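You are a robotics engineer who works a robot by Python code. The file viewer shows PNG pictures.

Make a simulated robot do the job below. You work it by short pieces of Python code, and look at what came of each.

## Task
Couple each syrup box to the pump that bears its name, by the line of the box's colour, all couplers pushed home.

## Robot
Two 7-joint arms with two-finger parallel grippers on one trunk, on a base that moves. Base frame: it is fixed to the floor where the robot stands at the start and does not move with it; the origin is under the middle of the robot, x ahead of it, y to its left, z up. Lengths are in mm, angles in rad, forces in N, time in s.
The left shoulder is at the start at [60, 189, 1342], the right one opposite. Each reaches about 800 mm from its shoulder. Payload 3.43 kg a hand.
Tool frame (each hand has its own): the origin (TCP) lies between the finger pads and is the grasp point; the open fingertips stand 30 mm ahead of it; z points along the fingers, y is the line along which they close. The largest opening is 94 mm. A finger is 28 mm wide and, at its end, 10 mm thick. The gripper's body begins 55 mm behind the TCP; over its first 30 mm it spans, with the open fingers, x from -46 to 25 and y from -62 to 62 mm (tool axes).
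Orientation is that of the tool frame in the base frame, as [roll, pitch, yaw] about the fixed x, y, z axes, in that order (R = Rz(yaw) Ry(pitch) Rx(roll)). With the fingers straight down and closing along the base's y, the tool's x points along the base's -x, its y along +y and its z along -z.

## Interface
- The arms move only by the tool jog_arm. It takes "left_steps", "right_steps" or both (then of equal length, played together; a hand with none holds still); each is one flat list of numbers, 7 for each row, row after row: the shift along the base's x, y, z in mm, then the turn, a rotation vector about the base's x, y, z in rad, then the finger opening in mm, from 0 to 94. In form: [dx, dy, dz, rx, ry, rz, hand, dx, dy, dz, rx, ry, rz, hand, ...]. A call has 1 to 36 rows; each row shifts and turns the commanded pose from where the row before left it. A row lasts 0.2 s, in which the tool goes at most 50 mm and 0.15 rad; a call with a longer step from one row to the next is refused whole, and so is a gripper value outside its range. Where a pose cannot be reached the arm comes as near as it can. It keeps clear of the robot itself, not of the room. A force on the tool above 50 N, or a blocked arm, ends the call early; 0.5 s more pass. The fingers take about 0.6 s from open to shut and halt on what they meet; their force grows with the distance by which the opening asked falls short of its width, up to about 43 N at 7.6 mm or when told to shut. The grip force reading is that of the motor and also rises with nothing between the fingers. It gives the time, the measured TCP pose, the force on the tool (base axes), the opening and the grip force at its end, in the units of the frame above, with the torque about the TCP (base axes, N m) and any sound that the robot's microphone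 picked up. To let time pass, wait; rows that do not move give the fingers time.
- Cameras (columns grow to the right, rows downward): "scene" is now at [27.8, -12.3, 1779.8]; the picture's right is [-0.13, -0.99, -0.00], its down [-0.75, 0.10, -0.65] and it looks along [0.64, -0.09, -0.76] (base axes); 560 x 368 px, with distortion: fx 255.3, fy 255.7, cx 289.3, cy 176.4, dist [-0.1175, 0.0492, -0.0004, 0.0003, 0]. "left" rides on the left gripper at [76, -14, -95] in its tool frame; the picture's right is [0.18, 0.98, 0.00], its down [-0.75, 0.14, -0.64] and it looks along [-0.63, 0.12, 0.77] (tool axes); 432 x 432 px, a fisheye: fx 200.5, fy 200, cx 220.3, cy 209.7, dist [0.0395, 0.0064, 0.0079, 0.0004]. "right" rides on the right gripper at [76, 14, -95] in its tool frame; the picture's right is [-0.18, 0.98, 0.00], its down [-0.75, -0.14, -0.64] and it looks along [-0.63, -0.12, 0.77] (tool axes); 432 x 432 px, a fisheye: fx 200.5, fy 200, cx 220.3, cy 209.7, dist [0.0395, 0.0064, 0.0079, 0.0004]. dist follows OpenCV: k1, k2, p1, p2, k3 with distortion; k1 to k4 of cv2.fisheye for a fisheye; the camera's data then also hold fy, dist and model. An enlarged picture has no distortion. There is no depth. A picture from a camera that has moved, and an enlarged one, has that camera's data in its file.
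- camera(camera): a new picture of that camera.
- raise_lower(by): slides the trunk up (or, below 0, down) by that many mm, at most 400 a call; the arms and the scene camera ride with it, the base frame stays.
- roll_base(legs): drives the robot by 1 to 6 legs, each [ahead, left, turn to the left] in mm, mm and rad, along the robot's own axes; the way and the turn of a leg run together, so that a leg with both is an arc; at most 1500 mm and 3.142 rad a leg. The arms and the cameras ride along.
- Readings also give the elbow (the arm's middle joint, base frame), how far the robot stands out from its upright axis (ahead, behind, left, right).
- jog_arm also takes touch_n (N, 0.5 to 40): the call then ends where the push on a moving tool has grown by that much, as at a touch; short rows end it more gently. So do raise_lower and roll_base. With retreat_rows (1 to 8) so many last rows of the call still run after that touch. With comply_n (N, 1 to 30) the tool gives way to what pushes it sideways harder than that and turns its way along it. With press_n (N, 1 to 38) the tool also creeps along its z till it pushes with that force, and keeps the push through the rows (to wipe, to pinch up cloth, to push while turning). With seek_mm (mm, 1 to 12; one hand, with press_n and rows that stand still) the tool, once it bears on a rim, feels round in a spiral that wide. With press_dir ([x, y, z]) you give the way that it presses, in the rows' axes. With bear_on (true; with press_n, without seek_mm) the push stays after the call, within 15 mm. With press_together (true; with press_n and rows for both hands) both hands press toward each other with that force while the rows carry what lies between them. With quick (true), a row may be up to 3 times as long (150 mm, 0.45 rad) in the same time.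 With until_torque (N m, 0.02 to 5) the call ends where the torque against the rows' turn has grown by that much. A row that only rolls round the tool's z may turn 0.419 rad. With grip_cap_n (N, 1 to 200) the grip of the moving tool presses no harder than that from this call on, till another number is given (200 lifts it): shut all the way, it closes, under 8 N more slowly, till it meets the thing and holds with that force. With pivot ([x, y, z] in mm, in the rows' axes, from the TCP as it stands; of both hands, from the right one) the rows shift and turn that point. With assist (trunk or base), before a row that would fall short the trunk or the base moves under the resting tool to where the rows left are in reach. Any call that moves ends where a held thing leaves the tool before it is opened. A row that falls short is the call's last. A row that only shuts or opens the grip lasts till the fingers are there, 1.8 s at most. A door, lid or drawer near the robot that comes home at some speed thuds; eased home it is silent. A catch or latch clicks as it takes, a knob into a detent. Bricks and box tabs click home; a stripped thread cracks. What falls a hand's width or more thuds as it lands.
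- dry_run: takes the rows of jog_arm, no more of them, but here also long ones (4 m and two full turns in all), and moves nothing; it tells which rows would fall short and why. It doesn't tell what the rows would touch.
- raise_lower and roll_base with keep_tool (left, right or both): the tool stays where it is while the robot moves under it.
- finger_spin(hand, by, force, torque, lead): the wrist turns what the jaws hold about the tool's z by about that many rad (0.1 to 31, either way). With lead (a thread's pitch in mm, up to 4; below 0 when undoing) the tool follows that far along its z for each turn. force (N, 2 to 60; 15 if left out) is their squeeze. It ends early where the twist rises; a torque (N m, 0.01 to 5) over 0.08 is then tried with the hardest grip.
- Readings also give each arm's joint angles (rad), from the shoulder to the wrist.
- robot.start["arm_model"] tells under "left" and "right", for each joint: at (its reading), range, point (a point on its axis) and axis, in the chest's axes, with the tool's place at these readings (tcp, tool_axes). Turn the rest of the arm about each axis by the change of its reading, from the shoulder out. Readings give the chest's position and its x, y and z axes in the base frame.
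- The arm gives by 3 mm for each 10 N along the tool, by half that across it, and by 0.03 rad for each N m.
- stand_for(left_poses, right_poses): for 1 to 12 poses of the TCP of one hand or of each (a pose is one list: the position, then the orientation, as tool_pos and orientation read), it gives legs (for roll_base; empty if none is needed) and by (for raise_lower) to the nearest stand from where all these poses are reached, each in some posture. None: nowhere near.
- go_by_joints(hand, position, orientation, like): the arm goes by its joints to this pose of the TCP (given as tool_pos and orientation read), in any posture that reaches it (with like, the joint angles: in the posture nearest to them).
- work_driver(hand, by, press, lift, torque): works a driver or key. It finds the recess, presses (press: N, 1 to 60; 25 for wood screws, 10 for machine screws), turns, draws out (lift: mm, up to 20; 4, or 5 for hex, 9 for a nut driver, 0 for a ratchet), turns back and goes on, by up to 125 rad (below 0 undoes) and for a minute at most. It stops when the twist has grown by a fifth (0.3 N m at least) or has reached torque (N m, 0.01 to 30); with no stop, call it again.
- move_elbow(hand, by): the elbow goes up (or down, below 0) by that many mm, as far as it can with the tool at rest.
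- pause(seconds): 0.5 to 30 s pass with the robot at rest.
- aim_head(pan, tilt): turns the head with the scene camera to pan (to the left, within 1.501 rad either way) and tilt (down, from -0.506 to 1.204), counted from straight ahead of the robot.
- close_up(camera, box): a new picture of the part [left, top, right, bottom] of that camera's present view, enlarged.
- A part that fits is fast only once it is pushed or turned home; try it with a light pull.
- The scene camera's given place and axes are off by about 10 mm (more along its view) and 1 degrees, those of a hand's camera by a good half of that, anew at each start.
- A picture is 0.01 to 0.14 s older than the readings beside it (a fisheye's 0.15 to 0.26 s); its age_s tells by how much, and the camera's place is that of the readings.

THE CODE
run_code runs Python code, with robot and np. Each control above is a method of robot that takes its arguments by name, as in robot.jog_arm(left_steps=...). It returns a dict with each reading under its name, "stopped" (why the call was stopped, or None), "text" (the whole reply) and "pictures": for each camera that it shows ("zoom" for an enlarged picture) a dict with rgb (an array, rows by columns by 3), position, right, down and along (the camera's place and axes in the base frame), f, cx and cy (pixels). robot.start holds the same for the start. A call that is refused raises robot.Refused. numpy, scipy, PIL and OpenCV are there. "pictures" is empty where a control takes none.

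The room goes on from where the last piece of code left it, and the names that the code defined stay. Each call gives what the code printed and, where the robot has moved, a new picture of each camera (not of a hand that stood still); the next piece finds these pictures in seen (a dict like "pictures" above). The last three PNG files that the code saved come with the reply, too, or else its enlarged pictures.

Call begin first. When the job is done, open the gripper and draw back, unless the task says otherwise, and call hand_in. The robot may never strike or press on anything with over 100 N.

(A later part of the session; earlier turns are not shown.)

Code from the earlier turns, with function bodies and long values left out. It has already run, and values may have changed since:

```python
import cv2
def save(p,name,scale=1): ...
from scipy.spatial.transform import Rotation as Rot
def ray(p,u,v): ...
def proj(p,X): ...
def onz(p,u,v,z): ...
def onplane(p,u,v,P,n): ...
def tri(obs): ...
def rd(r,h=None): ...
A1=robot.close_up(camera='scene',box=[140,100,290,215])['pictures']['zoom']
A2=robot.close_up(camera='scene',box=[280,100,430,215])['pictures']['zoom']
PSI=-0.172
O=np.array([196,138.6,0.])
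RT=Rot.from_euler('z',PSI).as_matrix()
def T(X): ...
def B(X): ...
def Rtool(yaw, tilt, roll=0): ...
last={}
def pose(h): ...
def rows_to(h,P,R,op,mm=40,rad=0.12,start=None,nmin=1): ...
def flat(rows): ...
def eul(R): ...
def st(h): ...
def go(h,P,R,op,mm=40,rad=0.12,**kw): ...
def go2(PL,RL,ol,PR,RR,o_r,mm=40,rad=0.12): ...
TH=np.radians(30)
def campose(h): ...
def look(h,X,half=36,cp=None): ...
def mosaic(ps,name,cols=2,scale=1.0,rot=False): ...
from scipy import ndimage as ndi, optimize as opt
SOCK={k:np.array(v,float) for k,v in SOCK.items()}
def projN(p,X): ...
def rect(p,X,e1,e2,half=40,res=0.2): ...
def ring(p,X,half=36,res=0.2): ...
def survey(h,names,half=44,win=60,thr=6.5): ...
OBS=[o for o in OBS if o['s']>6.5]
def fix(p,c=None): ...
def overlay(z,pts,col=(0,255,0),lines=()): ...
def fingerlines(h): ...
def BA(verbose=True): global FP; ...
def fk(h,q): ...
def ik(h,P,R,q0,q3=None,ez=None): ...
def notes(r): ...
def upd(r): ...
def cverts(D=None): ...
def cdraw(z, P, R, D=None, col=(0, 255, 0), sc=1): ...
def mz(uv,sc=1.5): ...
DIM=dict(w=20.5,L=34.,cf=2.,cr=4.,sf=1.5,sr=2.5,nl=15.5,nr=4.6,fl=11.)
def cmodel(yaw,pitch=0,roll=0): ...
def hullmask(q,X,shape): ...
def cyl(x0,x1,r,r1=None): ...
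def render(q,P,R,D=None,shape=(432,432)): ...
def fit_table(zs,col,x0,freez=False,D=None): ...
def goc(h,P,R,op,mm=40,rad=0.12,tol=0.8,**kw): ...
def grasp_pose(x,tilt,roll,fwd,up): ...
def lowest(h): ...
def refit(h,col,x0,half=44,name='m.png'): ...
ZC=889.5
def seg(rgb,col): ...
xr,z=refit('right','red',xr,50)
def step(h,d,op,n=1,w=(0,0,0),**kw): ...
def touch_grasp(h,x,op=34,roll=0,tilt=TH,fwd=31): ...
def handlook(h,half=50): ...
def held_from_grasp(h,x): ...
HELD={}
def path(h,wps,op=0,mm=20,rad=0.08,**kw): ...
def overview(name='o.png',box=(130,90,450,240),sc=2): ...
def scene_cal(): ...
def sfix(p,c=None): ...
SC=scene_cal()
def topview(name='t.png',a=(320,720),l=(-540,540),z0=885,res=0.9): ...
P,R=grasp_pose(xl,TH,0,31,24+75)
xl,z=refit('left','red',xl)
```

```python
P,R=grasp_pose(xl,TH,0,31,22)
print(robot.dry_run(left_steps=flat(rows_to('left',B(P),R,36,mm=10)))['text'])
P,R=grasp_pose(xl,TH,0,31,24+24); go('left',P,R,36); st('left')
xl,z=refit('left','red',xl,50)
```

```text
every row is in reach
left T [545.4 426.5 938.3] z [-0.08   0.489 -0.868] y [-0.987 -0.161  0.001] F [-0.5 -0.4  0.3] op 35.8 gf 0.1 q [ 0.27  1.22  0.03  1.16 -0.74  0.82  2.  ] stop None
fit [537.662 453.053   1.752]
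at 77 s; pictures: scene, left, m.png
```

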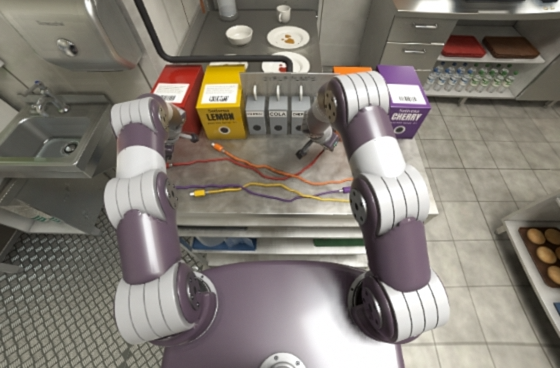

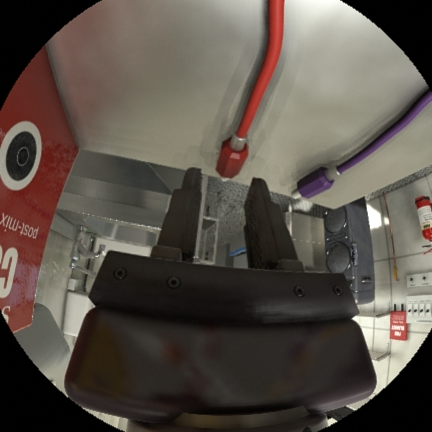

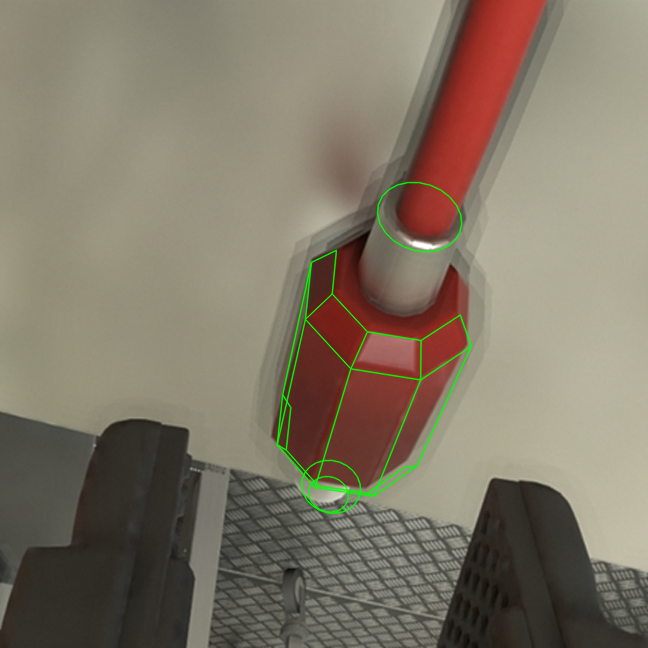

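```python
x=fit_table([z],'red',xl,True); print(x)
step('left',[0,0,40],36,2); z2=look('left',[540,440,889],44)
x=fit_table([z,z2],'red',xl,True); print(x)
mosaic([cdraw(k,B([x[0],x[1],x[3]]),cmodel(x[2]),sc=1.5) for k in (z,z2)],'m.png')
```

```text
[535.573 463.361   1.703 881.16 ]
[533.327 471.134   1.697 877.217]
at 78 s; pictures: scene, left, m.png
```

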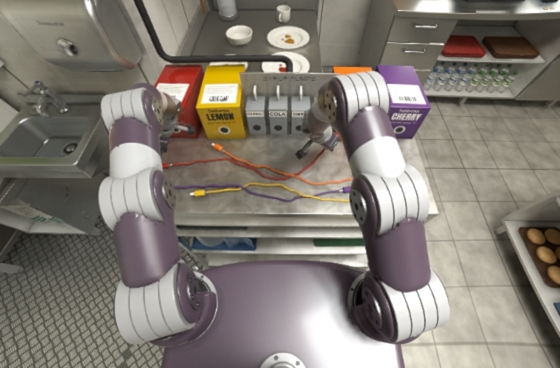

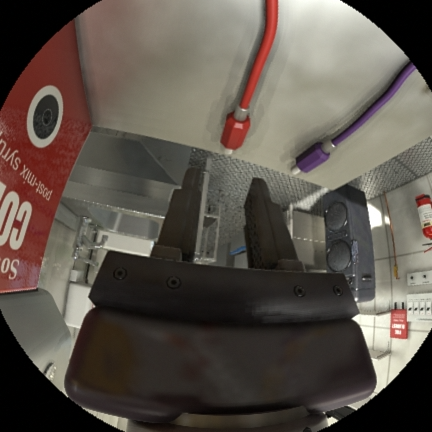

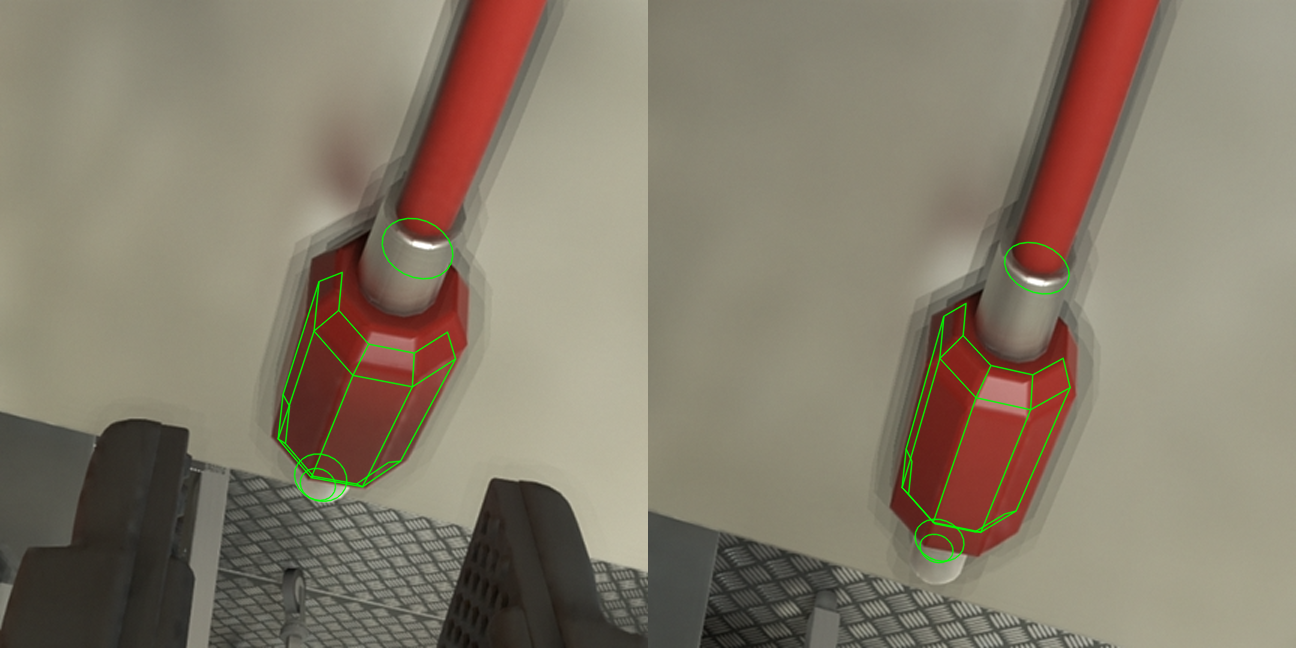

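```python
def model_edges(q,P,R,D=None,nip=True):
    D=D or DIM; Vv=cverts(D); c=R.T@(q['position']-P); E=[]
    def fvis(j,i):
        a,b,d=Vv[j,i%8],Vv[j,(i+1)%8],Vv[j+1,i%8]; n=np.cross(b-a,d-a); m=(a+b+d)/3
        if n[1:]@m[1:]<0: n=-n
        return n@(c-m)/np.linalg.norm(n)/np.linalg.norm(c-m)>0.0
    fv=np.array([[fvis(j,i) for i in range(8)] for j in range(3)])
    for i in range(8):
        if fv[1,i] or fv[1,i-1]: E+=[(Vv[1,i],Vv[2,i],8)]
        if fv[2,i] or fv[2,i-1]: E+=[(Vv[2,i],Vv[3,i],1)]
        k=(i+1)%8
        if fv[1,i] or fv[2,i]: E+=[(Vv[2,i],Vv[2,k],3)]
        if fv[1,i]!=fv[0,i]: E+=[(Vv[1,i],Vv[1,k],3)]
        if fv[0,i] and c[0]<0: E+=[(Vv[0,i],Vv[0,k],3)]
        if not fv[2,i] and c[0]<-D['L']: E+=[(Vv[3,i],Vv[3,k],3)]
    pts=[];tan=[]
    for a,b,n in E:
        for t in (np.arange(n)+1)/(n+1): pts.append(a+t*(b-a)); tan.append((b-a)/np.linalg.norm(b-a))
    return np.array(pts),np.array(tan)
def edge_fit(zs,posef,x0,prior,D=None,occ=None,iters=(9,6,4,3,2)):
    qs=[fix(z) for z in zs]; x=np.array(x0,float); x0=x.copy(); G=[]
    for z in zs:
        im=np.sqrt(z['rgb'].astype(np.float32)+4)*12
        G.append([ndi.gaussian_filter(im,(1.2,1.2,0),order=o) for o in((0,1,0),(1,0,0))])
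    for rng in iters:
        data=[]
        for k,(q,(gx,gy)) in enumerate(zip(qs,G)):
            P,R=posef(x,zs[k]); pts,tan=model_edges(q,P,R,D)
            u,v=projN(q,P+pts@R.T); u2,v2=projN(q,P+(pts+0.1*tan)@R.T)
            n=np.stack([-(v2-v),u2-u],1); n/=np.linalg.norm(n,axis=1)[:,None]
            b,nn,f,ln=render(q,P,R,D); bad=cv2.dilate(np.maximum(f,ln),np.ones((5,5)))
            if occ is not None: bad=np.maximum(bad,occ(zs[k]))
            ts=np.arange(-rng,rng+.01,0.25)
            for i in range(len(pts)):
                if not(10<u[i]<420 and 10<v[i]<420) or bad[int(v[i]),int(u[i])]>0.3: continue
                uu=u[i]+ts*n[i,0]; vv=v[i]+ts*n[i,1]
                g=np.sqrt(sum((ndi.map_coordinates(gx[...,c],[vv,uu],order=1)*n[i,0]+ndi.map_coordinates(gy[...,c],[vv,uu],order=1)*n[i,1])**2 for c in range(3)))
                j=(g*np.exp(-(ts/rng)**2*0.5)).argmax()
                if 0<j<len(ts)-1 and g[j]>1.5: data.append((k,pts[i],n[i],np.array([uu[j],vv[j]]),min(1,g[j]/6)))
        def f(x):
            out=[]
            for k,q in enumerate(qs):
                d=[e for e in data if e[0]==k]; P,R=posef(x,zs[k])
                u,v=projN(q,P+np.array([e[1] for e in d])@R.T)
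                out.append(((np.stack([u,v],1)-np.array([e[3] for e in d]))*np.array([e[2] for e in d])).sum(1)*np.array([e[4] for e in d])/1.5)
            return np.r_[np.concatenate(out),(x-x0)/prior]
        s=opt.least_squares(f,x,loss='soft_l1',f_scale=0.7,x_scale=np.array(prior)); x=s.x
    return x,np.median(np.abs(s.fun[:-len(x)]))*1.5,len(data)
tp=lambda x,z:(B([x[0],x[1],x[3]]),cmodel(x[2]))
for zz in([z],[z2],[z,z2]):
    x,e,n=edge_fit(zz,tp,[538,455,1.72,888.5],[5,5,.2,3]); print(x,e,n)
mosaic([cdraw(k,B([x[0],x[1],x[3]]),cmodel(x[2]),sc=1.5) for k in (z,z2)],'m.png')
```

```text
[537.905 455.997   1.717 886.866] 0.5706954134981426 76
[538.121 452.703   1.752 892.599] 0.5556843106097975 48
[537.116 457.31    1.731 886.083] 0.5579195271633464 124
at 78 s; pictures: m.png
```

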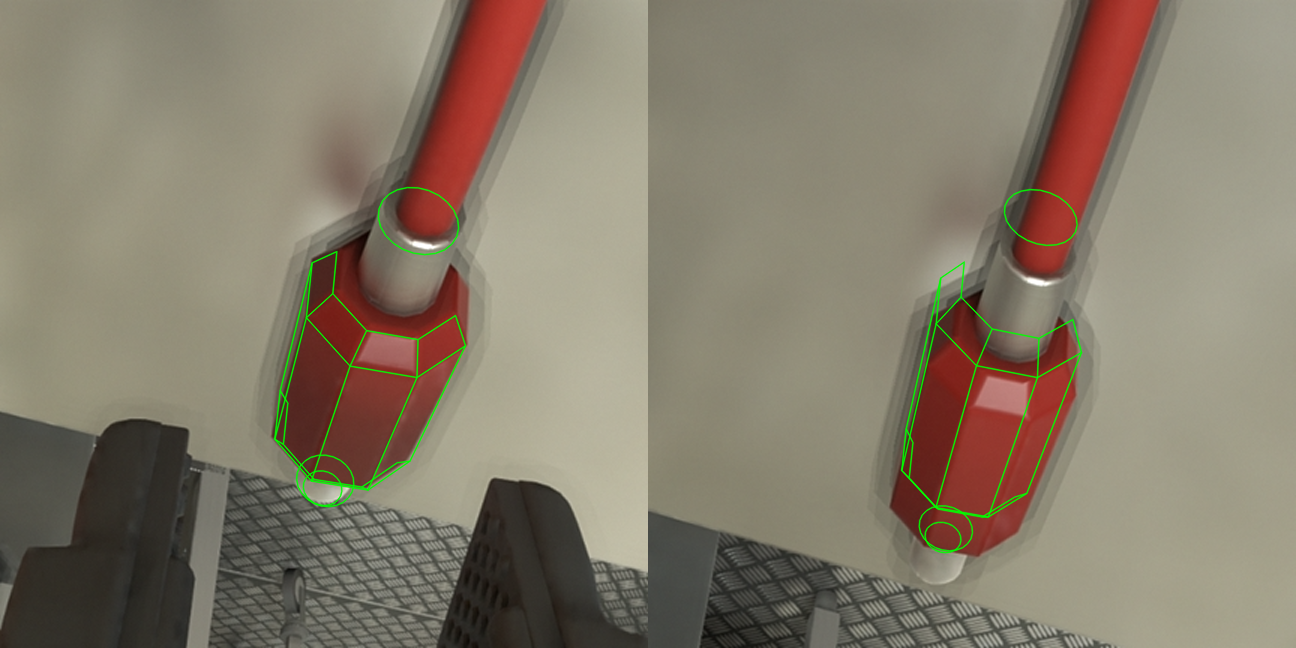

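```python
p0=pose('left')[0]
def settle(t=0.6): upd(robot.pause(seconds=t))
settle(); print(pose('left')[0]-p0)
z3=look('left',[540,440,889],44)
print(z3['position']-z2['position'],z3['cx'],z2['cx'],z3['cy'],z2['cy'],np.abs(z3['rgb'].astype(int)-z2['rgb']).mean())
x=fit_table([z3],'red',xl); print(x)
x,e,n=edge_fit([z3],tp,[*x,ZC],[5,5,.2,3]); print(x,e,n)
mosaic([cdraw(k,B([x[0],x[1],x[3]]),cmodel(x[2]),sc=1.5) for k in (z2,z3)],'m.png')
```

```text
[ 0.   0.  -0.2]
[ 0.   0.1 -0.3] 160.9 160.9 608.5 608.5 9.707415266346594
[537.566 458.152   1.716]
[537.98  457.05    1.719 890.474] 0.48391333910323014 72
at 78 s; pictures: scene, m.png
```

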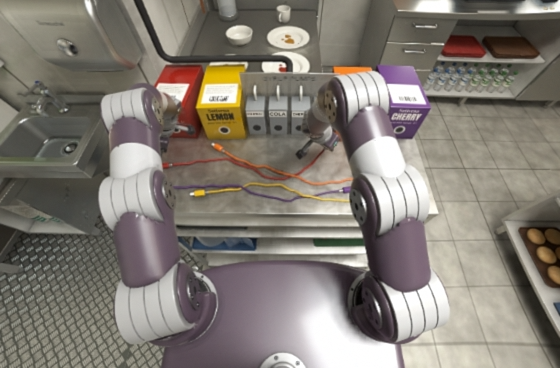

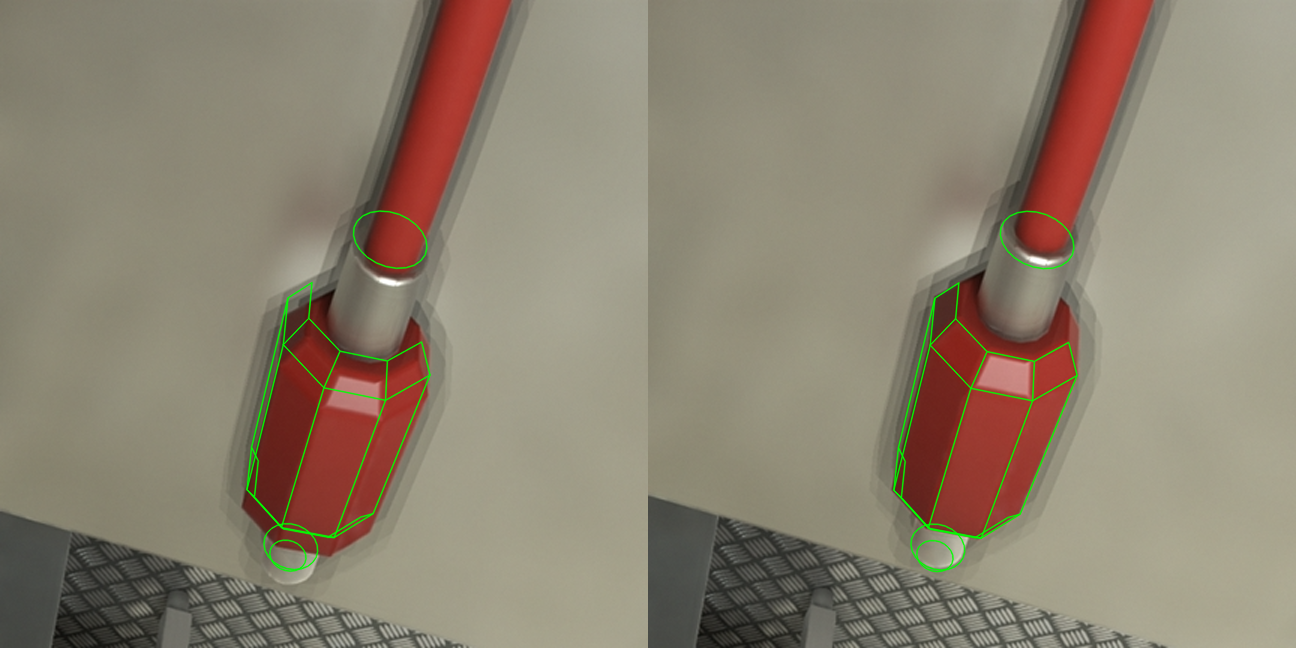

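```python
def refit(h,col,x0,half=44,name='m.png'):
    settle()
    z=look(h,np.array([x0[0],x0[1],ZC])-17*np.array([np.cos(x0[2]),np.sin(x0[2]),0]),half)
    x=fit_table([z],col,x0); x2,e,n=edge_fit([z],tp,[*x,ZC],[5,5,.2,0.5]); print('fit',x,x2,round(e,2),n)
    save(cdraw(z,B([x2[0],x2[1],x2[3]]),cmodel(x2[2]),sc=1.5),name); return x2[:3],z
xl=x[:3]
P,R=grasp_pose(xl,TH,0,31,24+24); go('left',P,R,36)
xl,z=refit('left','red',xl,50)
ok=touch_grasp('left',xl); settle()
HELD['left']=held_from_grasp('left',xl); print(Rtool(-PSI,TH)@HELD['left']['P'])
def heldpose(h,tool=None):
    p,R=tool or pose(h); return p+R@HELD[h]['P'],R@HELD[h]['R']
zg=handlook('left'); save(cdraw(zg,*heldpose('left'),sc=1.5),'m2.png')
```

```text
fit [536.872 456.422   1.737] [537.819 455.917   1.718 889.643] 0.52 74
STOP stopped in row 11 (left hand): the force on the tool changed by as much as was asked; the commanded pose now l
left T [537.7 425.9 912.6] z [-0.07   0.491 -0.868] y [-0.99  -0.142 -0.001] F [-0.8  0.6  1.8] op 33.7 gf 0.1 q [ 0.28  1.25  0.06  1.14 -0.78  0.78  2.03] stop stopped in row 11 (left hand): the force on the tool changed by as much as was asked; the commanded pose now lies on the row's line, as far along as the tool got
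lowest 879.5925495272317
left T [538.8 426.5 914.5] z [-0.076  0.493 -0.867] y [-0.99  -0.142  0.006] F [-0.6  0.3 -0.1] op 18.9 gf 43.2 q [ 0.27  1.25  0.06  1.14 -0.78  0.78  2.03] stop None
[ 29.29    0.    -24.935]
at 86 s; pictures: scene, left, m.png, m2.png
```

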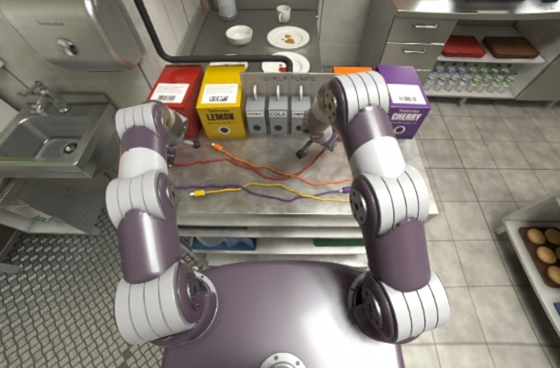

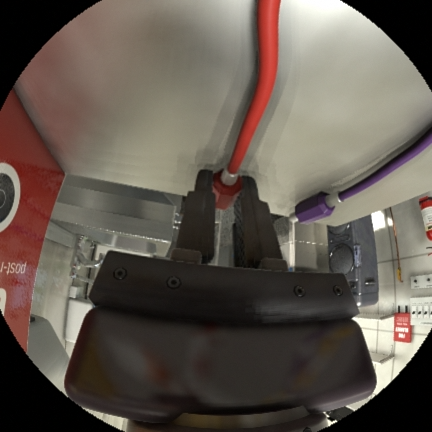

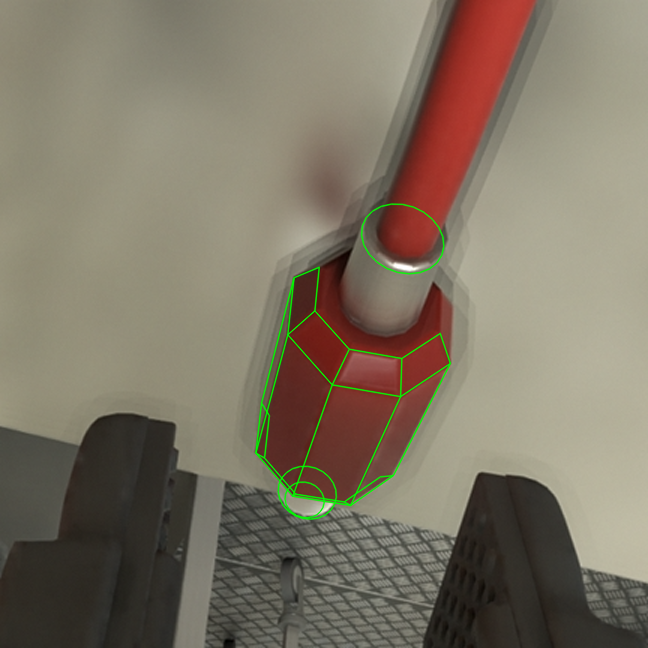

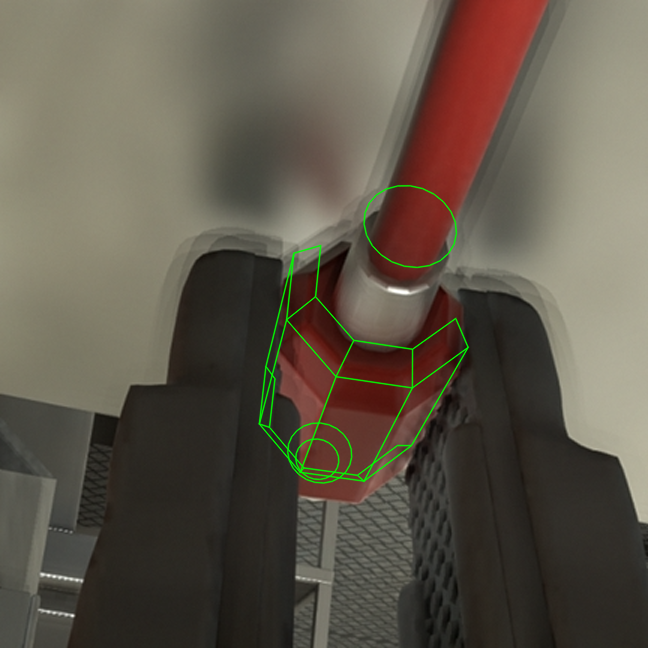

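```python
def path2(wl,wr,ol=0,o_r=0,mm=20,rad=0.08):
    sl,sr=pose('left'),pose('right'); L=[];Rr=[]
    for (PL,RL),(PR,RR) in zip(wl,wr):
        n=max(len(rows_to('left',B(PL),RL,ol,mm,rad,sl)),len(rows_to('right',B(PR),RR,o_r,mm,rad,sr)))
        L+=rows_to('left',B(PL),RL,ol,mm,rad,sl,n); Rr+=rows_to('right',B(PR),RR,o_r,mm,rad,sr,n)
        sl,sr=(B(PL),RL),(B(PR),RR)
    t=robot.dry_run(left_steps=flat(L[:36]),right_steps=flat(Rr[:36]))['text']
    if 'every row' not in t: print('DRY',t); return None
    while L:
        r=upd(robot.jog_arm(left_steps=flat(L[:36]),right_steps=flat(Rr[:36]))); L=L[36:];Rr=Rr[36:]
        if r['stopped']: print('STOP',r['stopped']); break
        if 'out of reach' in r['text']: break
    st('left');st('right'); return r
pr,Rr_=pose('right')
path2([([540,426,950],Rtool(1.7,TH)),([570,420,975],Rtool(0.75,TH))],[(T(pr),Rr_),([590,-110,975],Rtool(-0.55,TH))])
settle(); topview();
```

```text
left T [571.  419.7 975. ] z [ 0.366  0.341 -0.866] y [-0.684  0.73  -0.001] F [ 0.2  0.8 -0.1] op 19.1 gf 43.1 q [ 0.36  0.94  0.14  1.47 -1.12  0.21  1.46] stop None
right T [ 590.3 -111.   973.6] z [ 0.42  -0.264 -0.868] y [ 0.527  0.85  -0.003] F [-0.  -0.4 -0.1] op 18.9 gf 42.9 q [-0.29  0.98  0.04  1.55 -1.11  0.43  1.84] stop None
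at 91 s; pictures: scene, right, left, t.png
```

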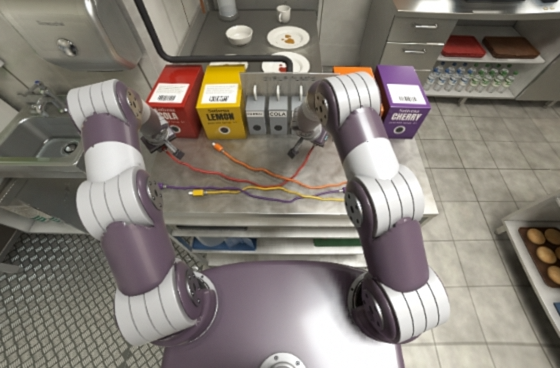

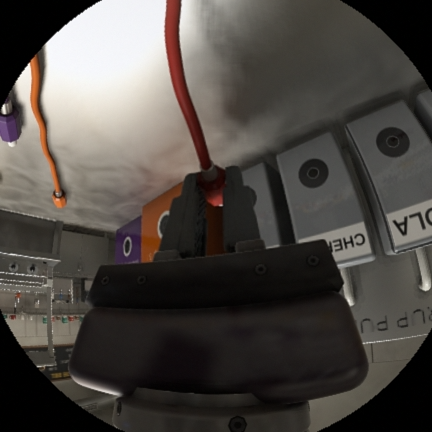

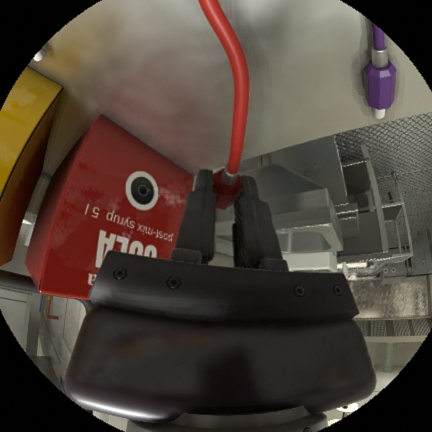

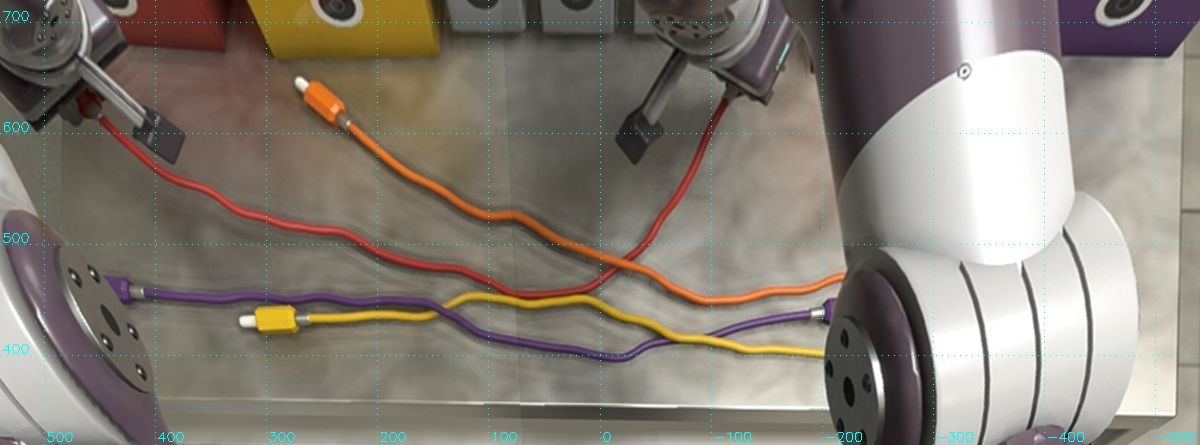

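```python
path('left',[([598,409,962],Rtool(0.04,TH))],mm=10,rad=0.06)
settle()
zh=handlook('left',50)
zs_=look('left',SOCK['bCOLA'],50)
zw=look('left',SOCK['bCOLA']+[0,0,-10],110)
mosaic([cdraw(zh,*heldpose('left'),sc=1),overlay(zs_,[B(SOCK['bCOLA'])]),zw,zh],'m.png',2,1.5)
```

```text
left T [598.4 408.7 961.3] z [ 0.504  0.014 -0.864] y [-0.04   0.999 -0.007] F [-0.1  0.9 -0.4] op 19.1 gf 42.7 q [ 0.47  0.82  0.57  1.02  0.74  0.33 -1.08] stop None
at 95 s; pictures: scene, left, m.png
```

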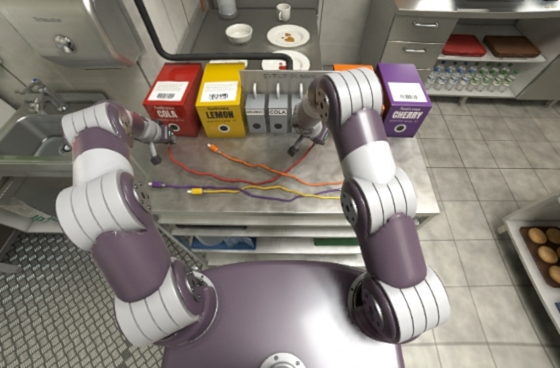

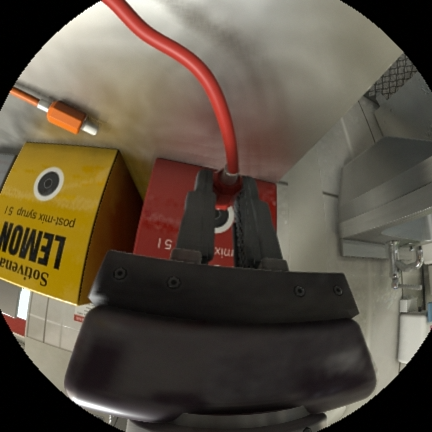

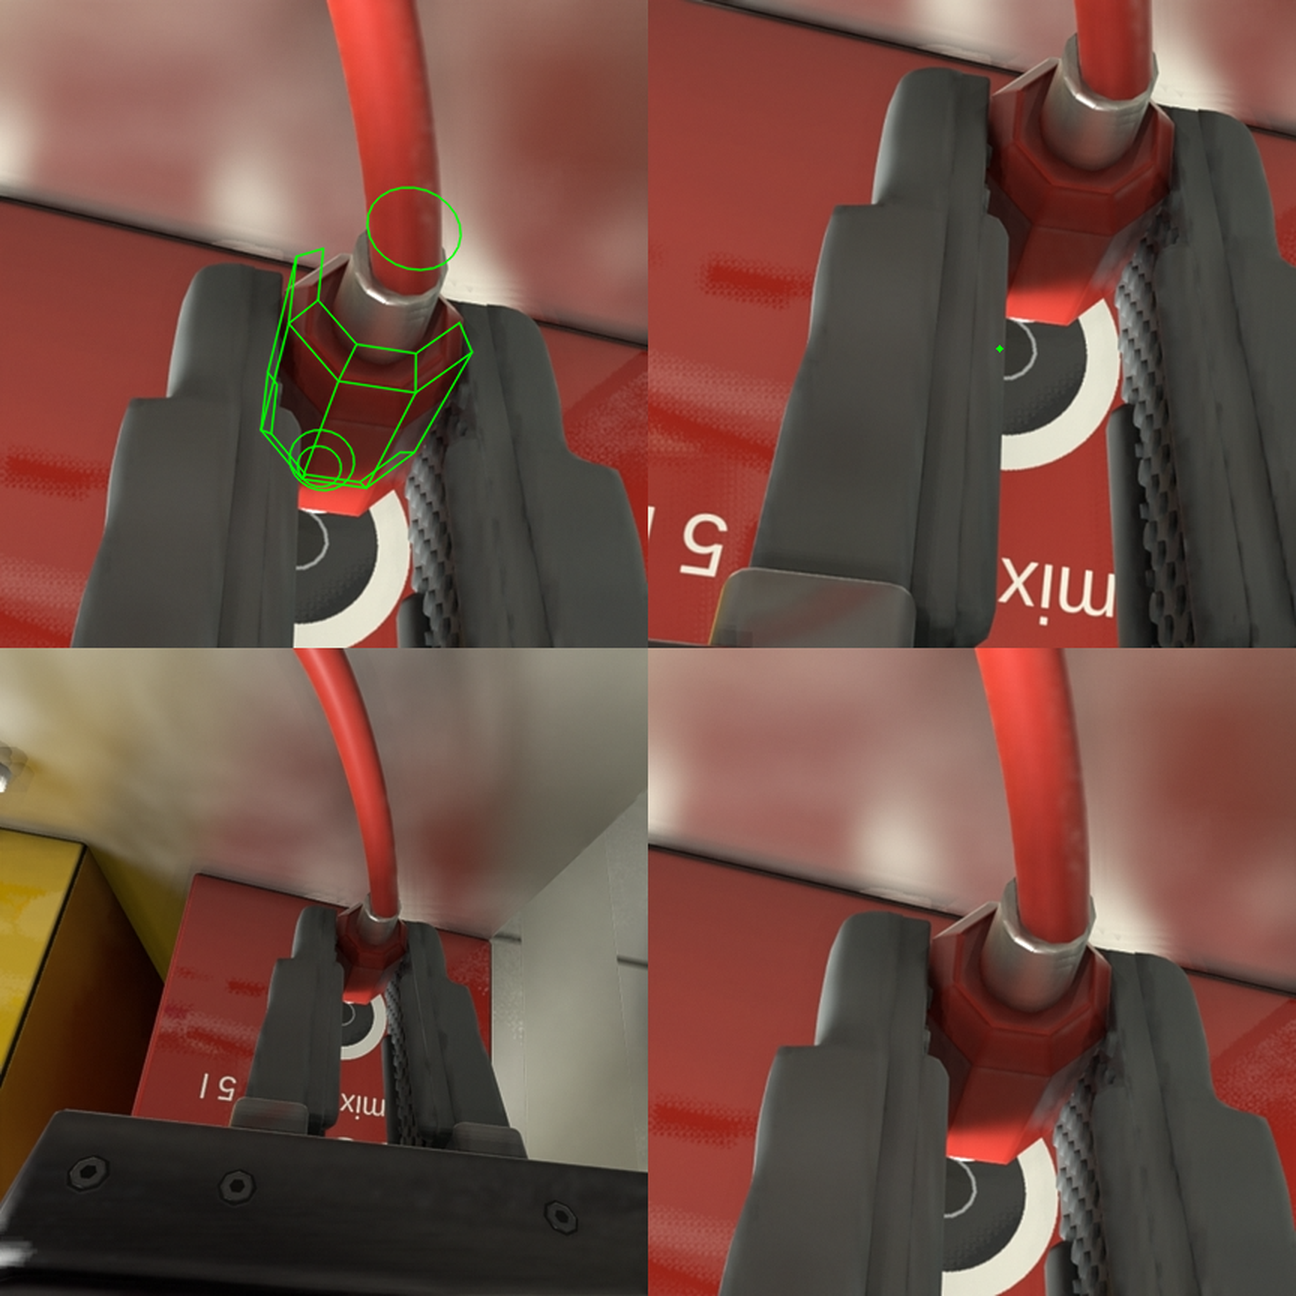

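```python
def radii(o):
    q=fix(o['p']); X=T(onplane(q,*o['uv'],B(SOCK[o['k']]),RT[:,0]))
    im,_,_=rect(q,X,[0,-1,0],[0,0,-1],28,0.1); g=im.astype(float).mean(2)
    k=np.arange(-280,281)*.1; RR=np.hypot(*np.meshgrid(k,k)); pr=np.array([np.median(g[np.abs(RR-r)<0.08]) for r in np.arange(3,27,0.1)]); rs=np.arange(3,27,0.1)
    d=np.gradient(pr)
    return o['k'],rs[pr[:50].argmax()].round(1),rs[80+d[80:150].argmax()].round(1),rs[160+np.abs(d[160:]).argmax()].round(1)
print([radii(OBS[i]) for i in (0,1,6,10,14,15,19,23,25,29,33,37)])
def fingermask(z):
    q=fix(z); p,R=z['tool']; o=z.get('op',last[z['hand']+'_opening'])/2; m=np.zeros((432,432),np.float32)
    for s in(-1,1):
        for z0,z1,y0,y1 in((-45,29,0.3,12),(-45,14,-0.6,17)):
            X=np.array([[x,s*(o+y),zz] for x in(-14,14) for y in(y0,y1) for zz in(z0,z1)])
            m=np.maximum(m,hullmask(q,p+X@R.T,(432,432)))
    return cv2.dilate(m,np.ones((5,5)))
RH=Rtool(-PSI,TH).T   # level hand frame -> tool frame
def hp(x,z):
    p,R=z['tool']; return p+R@RH@np.array(x[:3]), R@RH@(Rot.from_euler('z',x[5])*Rot.from_euler('y',-x[3])*Rot.from_euler('x',x[4])).as_matrix()
def fit_held(h,z,x0=None,tries=(0,1.5,3,-1.5)):
    x0=np.r_[RH.T@HELD[h]['P'],0,0,0] if x0 is None else x0
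    best=None
    for dz in tries:
        xs=x0+[0,0,dz,0,0,0]
        x,e,n=edge_fit([z],hp,xs,[4,1,4,.1,.05,.015],occ=fingermask,iters=(12,8,5,3,3))
        print(x,round(e,2),n)
        if best is None or e/n<best[1]/best[2]: best=(x,e,n)
    return best[0]
xh=fit_held('left',zh)
im=cdraw(zh,*hp(xh,zh),sc=2); m=cv2.resize(fingermask(zh),None,fx=2,fy=2); im[(m>0.3)&(m<0.9)]=(0,200,255); save(im,'m.png')
```

```text
[('bORANGE', np.float64(5.4), np.float64(15.1), np.float64(21.0)), ('pLEMON', np.float64(5.5), np.float64(15.1), np.float64(22.4)), ('bLEMON', np.float64(5.4), np.float64(14.9), np.float64(20.8)), ('bORANGE', np.float64(5.5), np.float64(15.1), np.float64(21.1)), ('bCOLA', np.float64(5.3), np.float64(14.8), np.float64(20.7)), ('bLEMON', np.float64(5.4), np.float64(14.8), np.float64(20.7)), ('bORANGE', np.float64(5.5), np.float64(15.1), np.float64(21.1)), ('bLEMON', np.float64(5.4), np.float64(14.7), np.float64(20.7)), ('bORANGE', np.float64(5.5), np.float64(15.1), np.float64(21.1)), ('bCHERRY', np.float64(5.4), np.float64(15.0), np.float64(20.9)), ('pORANGE', np.float64(5.5), np.float64(15.1), np.float64(24.5)), ('pLEMON', np.float64(5.6), np.float64(15.2), np.float64(24.9))]
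[ 20.918  -0.326 -21.525  -0.017   0.03   -0.   ] 0.31 28
[ 38.59    0.088 -23.201   0.16    0.06   -0.085] 0.82 35
[ 30.23   -0.737 -21.089  -0.008  -0.017   0.008] 0.27 27
[ 18.329  -1.159 -21.169  -0.042  -0.021  -0.01 ] 0.35 30
at 95 s; pictures: m.png
```

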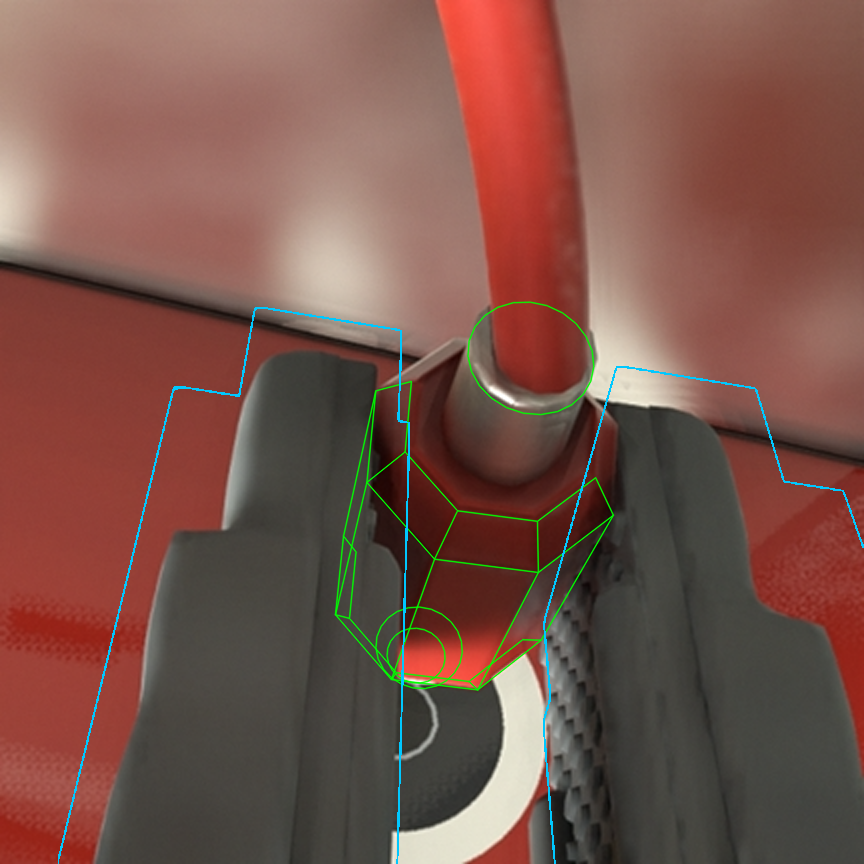

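```python
def fit_socket(z,k,X0,yaw=0,held=None,pri=(2,6,6),iters=(30,15,8,4,3),draw=None):
    q=fix(z); g=ndi.gaussian_filter(np.sqrt(z['rgb'].astype(np.float32).min(2)+4)*12,1.0)
    bad=fingermask(z)
    if held is not None:
        b,n,f,ln=render(q,*held); bad=np.maximum(bad,cv2.dilate(np.maximum(np.maximum(b,n),f),np.ones((7,7))))
    e1=RT@[-np.sin(yaw),np.cos(yaw),0]; e2=np.array([0,0,1.]); X=np.array(X0,float)
    an=np.linspace(0,2*np.pi,72,endpoint=False); dirs=np.cos(an)[:,None]*e1+np.sin(an)[:,None]*e2
    rings=[(15,'up')]+([(21,'down')] if k[0]=='b' else [])+[(5.5,'ridge')]
    for rng in iters:
        data=[]
        for r0,kind in rings:
            if kind=='ridge' and rng>8: continue
            u,v=projN(q,B(X)+r0*dirs); u2,v2=projN(q,B(X)+(r0+.1)*dirs); n=np.stack([u2-u,v2-v],1); n/=np.linalg.norm(n,axis=1)[:,None]
            ts=np.arange(-rng,rng+.01,.25)
            for i in range(len(an)):
                uu=u[i]+ts*n[i,0]; vv=v[i]+ts*n[i,1]
                if min(uu.min(),vv.min())<1 or max(uu.max(),vv.max())>430: continue
                pr=ndi.map_coordinates(g,[vv,uu],order=1); ok=bad[vv.astype(int),uu.astype(int)]<0.2
                if kind=='ridge': sc=pr-ndi.gaussian_filter1d(pr,12,mode='nearest'); th=4
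                else: sc=np.gradient(pr)*4*(1 if kind=='up' else -1); th=3
                sc=np.where(ok,sc,-1); j=sc.argmax()
                if sc[j]>th and 1<j<len(ts)-2 and ok[j-2:j+3].all(): data.append((r0*dirs[i],n[i],[uu[j],vv[j]]))
        if len(data)<8: print('few',len(data)); return None
        Dp,Dn,Du=[np.array([d[i] for d in data]) for i in range(3)]
        def f(x):
            u,v=projN(q,B(x)+Dp); return np.r_[((np.stack([u,v],1)-Du)*Dn).sum(1)/2.5,(x-X0)/np.array(pri)]
        s=opt.least_squares(f,X,loss='soft_l1',f_scale=0.4); X=s.x
    if draw is not None:
        sc=draw.shape[0]/432
        for r0,_ in rings:
            u,v=projN(q,B(X)+r0*dirs)
            for a,b in zip(u,v): cv2.circle(draw,(int(a*sc+sc/2),int(b*sc+sc/2)),1,(0,200,255),-1)
    print('socket',X.round(1),'n',len(data),'res',(np.median(np.abs(s.fun[:-3]))*2.5).round(2))
    return X
xh=np.array([30.23,-0.737,-21.089,-0.008,0,0.0])
im=cdraw(zs_,*hp(xh,zs_),sc=2)
Xs=fit_socket(zs_,'bCOLA',SOCK['bCOLA'],0.04,hp(xh,zs_),draw=im); save(im,'m.png')
q=fix(zw)
a,b=[T(onz(q,*mz(uv),880.5)) for uv in((195,874),(490,940))]; print(a,b,np.arctan2(-(b-a)[0],(b-a)[1]))
P,R=hp(xh,zs_); print('tip',T(P+R@[17,0,0]),RT.T@R[:,0])
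for k,(p,c1,c2) in {'cola':(A1,(233,240),(464,250)),'lemon':(A1,(535,259),(771,254)),'orange':(A2,(405,270),(643,273)),'cherry':(A2,(682,249),(917,252))}.items():
    a,b=[T(onz(sfix(p),c[0]/2-.25,c[1]/2-.25,880)) for c in(c1,c2)]; print(k,a,b,np.arctan2((b-a)[0],(a-b)[1]))
```

```text
socket [680.2 412.7 936. ] n 62 res 0.48
[679.099 338.236 880.5  ] [687.566 487.429 880.5  ] -0.056686152841822636
tip [645.691 409.796 940.29 ] [ 0.999  0.041 -0.004]
cola [688.338 487.003 880.   ] [679.281 339.768 880.   ] -0.06143759985970572
lemon [671.628 293.915 880.   ] [674.967 146.048 880.   ] 0.022582622705166165
orange [ 659.223 -191.089  880.   ] [ 655.987 -340.068  880.   ] -0.021717989417226177
cherry [ 675.517 -368.441  880.   ] [ 672.257 -517.195  880.   ] -0.021906008524000764
at 95 s; pictures: m.png
```

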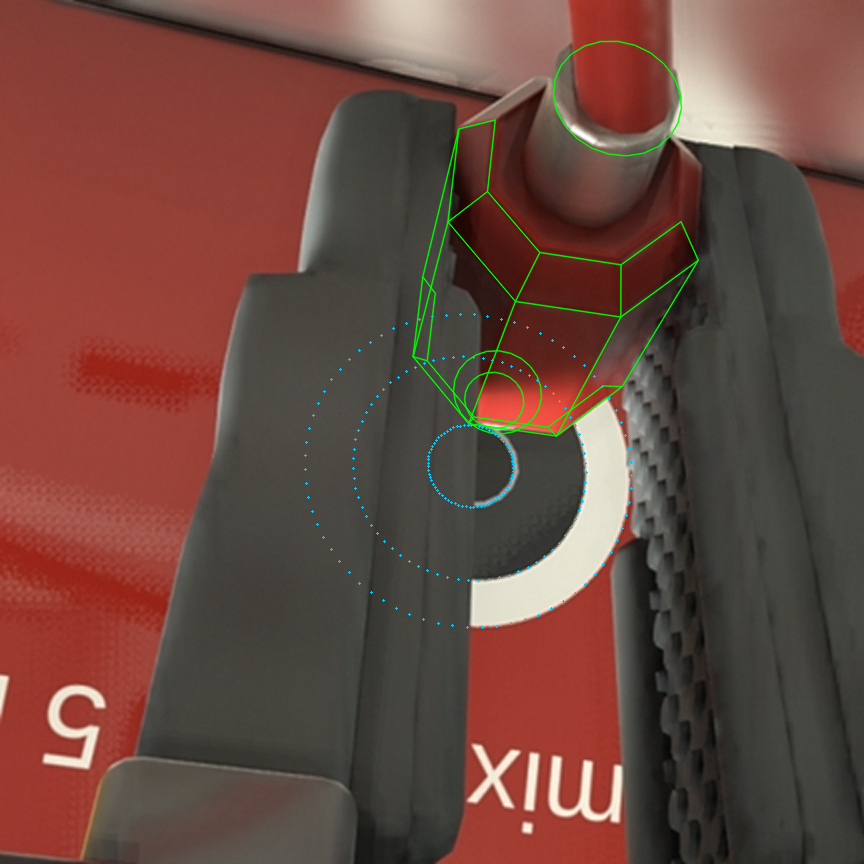

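```python
YAW={'bCOLA':-0.058,'bLEMON':0.022,'bORANGE':-0.022,'bCHERRY':-0.022,'pORANGE':-0.016,'pCOLA':-0.016,'pCHERRY':-0.016,'pLEMON':-0.016}
XH={'left':xh}
def axis(k): return np.array([np.cos(YAW[k]),np.sin(YAW[k]),0])
def target(h,k,X,gap):
    x=XH[h]; Rc=RH@(Rot.from_euler('z',x[5])*Rot.from_euler('y',-x[3])).as_matrix()
    R=cmodel(YAW[k])@Rc.T
    return X-axis(k)*(gap+DIM['nl'])-RT.T@(R@RH@x[:3]),R
def measure(h,k,X,name='m.png',half=56):
    settle(); P,R=hp(XH[h],{'tool':pose(h)})
    z=look(h,(X+T(P))/2+[0,0,-2],half); held=hp(XH[h],z); im=cdraw(z,*held,sc=2)
    X2=fit_socket(z,k,X,YAW[k],held,pri=(1,4,4),iters=(16,10,6,4,3),draw=im); save(im,name)
    if X2 is None: X2=X
    tip=T(held[0]+held[1]@[DIM['nl'],0,0]); d=X2-tip; ax=axis(k)
    print('gap %.1f need left %.1f up %.1f'%(d@ax,d@np.cross([0,0,1],ax),d[2]),'dir',(RT.T@held[1][:,0]).round(3))
    return X2,d,z
Xs=np.array([679.5,412.6,936.2])
P,R=target('left','bCOLA',Xs,10); go('left',P,R,0,mm=6,rad=0.03); st('left')
Xs,d,z=measure('left','bCOLA',Xs)
```

```text
left T [623.1 415.4 956.5] z [ 0.501 -0.03  -0.865] y [0.06  0.998 0.001] F [-0.3  0.1  0. ] op 19.1 gf 43.5 q [ 0.47  0.96  0.46  0.9   0.65  0.44 -1.07] stop None
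socket [679.1 412.9 935.2] n 48 res 0.26
gap 8.9 need left 1.6 up -0.2 dir [ 0.998 -0.06  -0.006]
at 98 s; pictures: scene, left, m.png
```

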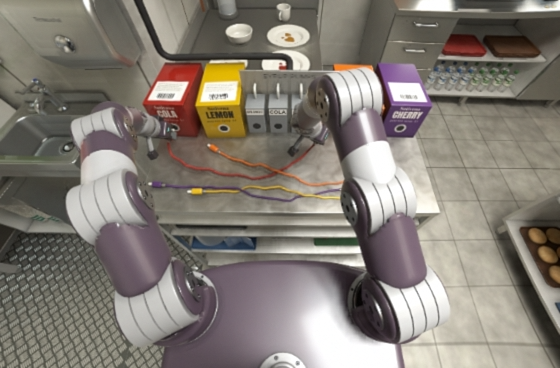

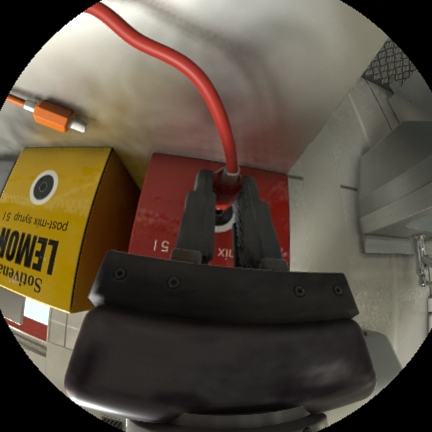

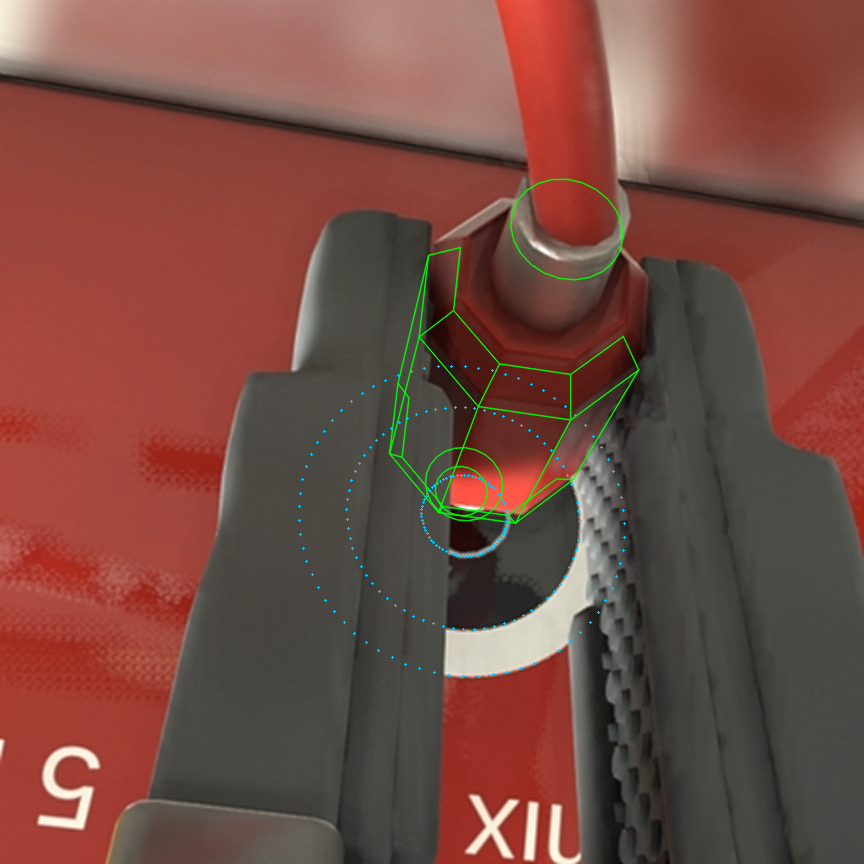

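```python
k='bCOLA'; ax=axis(k)
step('left',d-ax*(d@ax)+ax*5,0,3)
Xs,d,z=measure('left',k,Xs)
def gapnow(h,k,X):
    P,R=hp(XH[h],{'tool':pose(h)}); tip=T(P+R@[DIM['nl'],0,0]); d=X-tip; ax=axis(k)
    print('  depth %.1f off left %.1f up %.1f'%(-d@ax,-d@np.cross([0,0,1],ax),-d[2]),'F',(RT.T@np.array(last[h+'_ft_force'])).round(1),'Tq',(RT.T@np.array(last[h+'_torque'])).round(2),[ (k_,last[k_]) for k_ in last if 'sound' in k_ or 'heard' in k_])
    return -d@ax
if np.linalg.norm(d-ax*(d@ax))>0.6: step('left',d-ax*(d@ax),0,1)
r=step('left',ax*14,0,14,touch_n=6); gapnow('left',k,Xs); print(r['text'][-600:])
settle(); gapnow('left',k,Xs)
```

```text
socket [679.1 413.4 936. ] n 33 res 0.23
gap 5.1 need left -1.4 up -0.5 dir [ 0.998 -0.06  -0.006]
STOP stopped in row 13 (left hand): the force on the tool changed by as much as was asked; the commanded pose now l
  depth 7.2 off left -0.4 up 1.4 F [-1.8 -0.8  1.1] Tq [-0.05 -0.07  0.06] []
.291, 1.089, -0.215, 1.695, -1.093, 0.435, 1.831]
right_elbow: [504.9, -26.1, 1365.6]
left joints allow a turn about the tool's z of: [2.094, -4.014]
trunk travel left (down, up): [-786.0, 204.0]
robot x, y, heading: [196.1, 138.6, -0.17]
stands out: [668.0, 258.0, 478.0, 269.0]
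chest position: [198.0, 136.4, 1213.2]
chest axes: [[0.9856, -0.1693, -0.0024], [0.1692, 0.9856, -0.001], [0.0026, 0.0006, 1.0]]
head pan, tilt: [-0.002, 1.0]
stopped in row 13 (left hand): the force on the tool changed by as much as was asked; the commanded pose now lies on the row's line, as far along as the tool got
  depth 7.1 off left -0.4 up 1.4 F [ 1.  -1.2  2.6] Tq [-0.03 -0.17  0.02] []
at 104 s; pictures: scene, left, m.png
```

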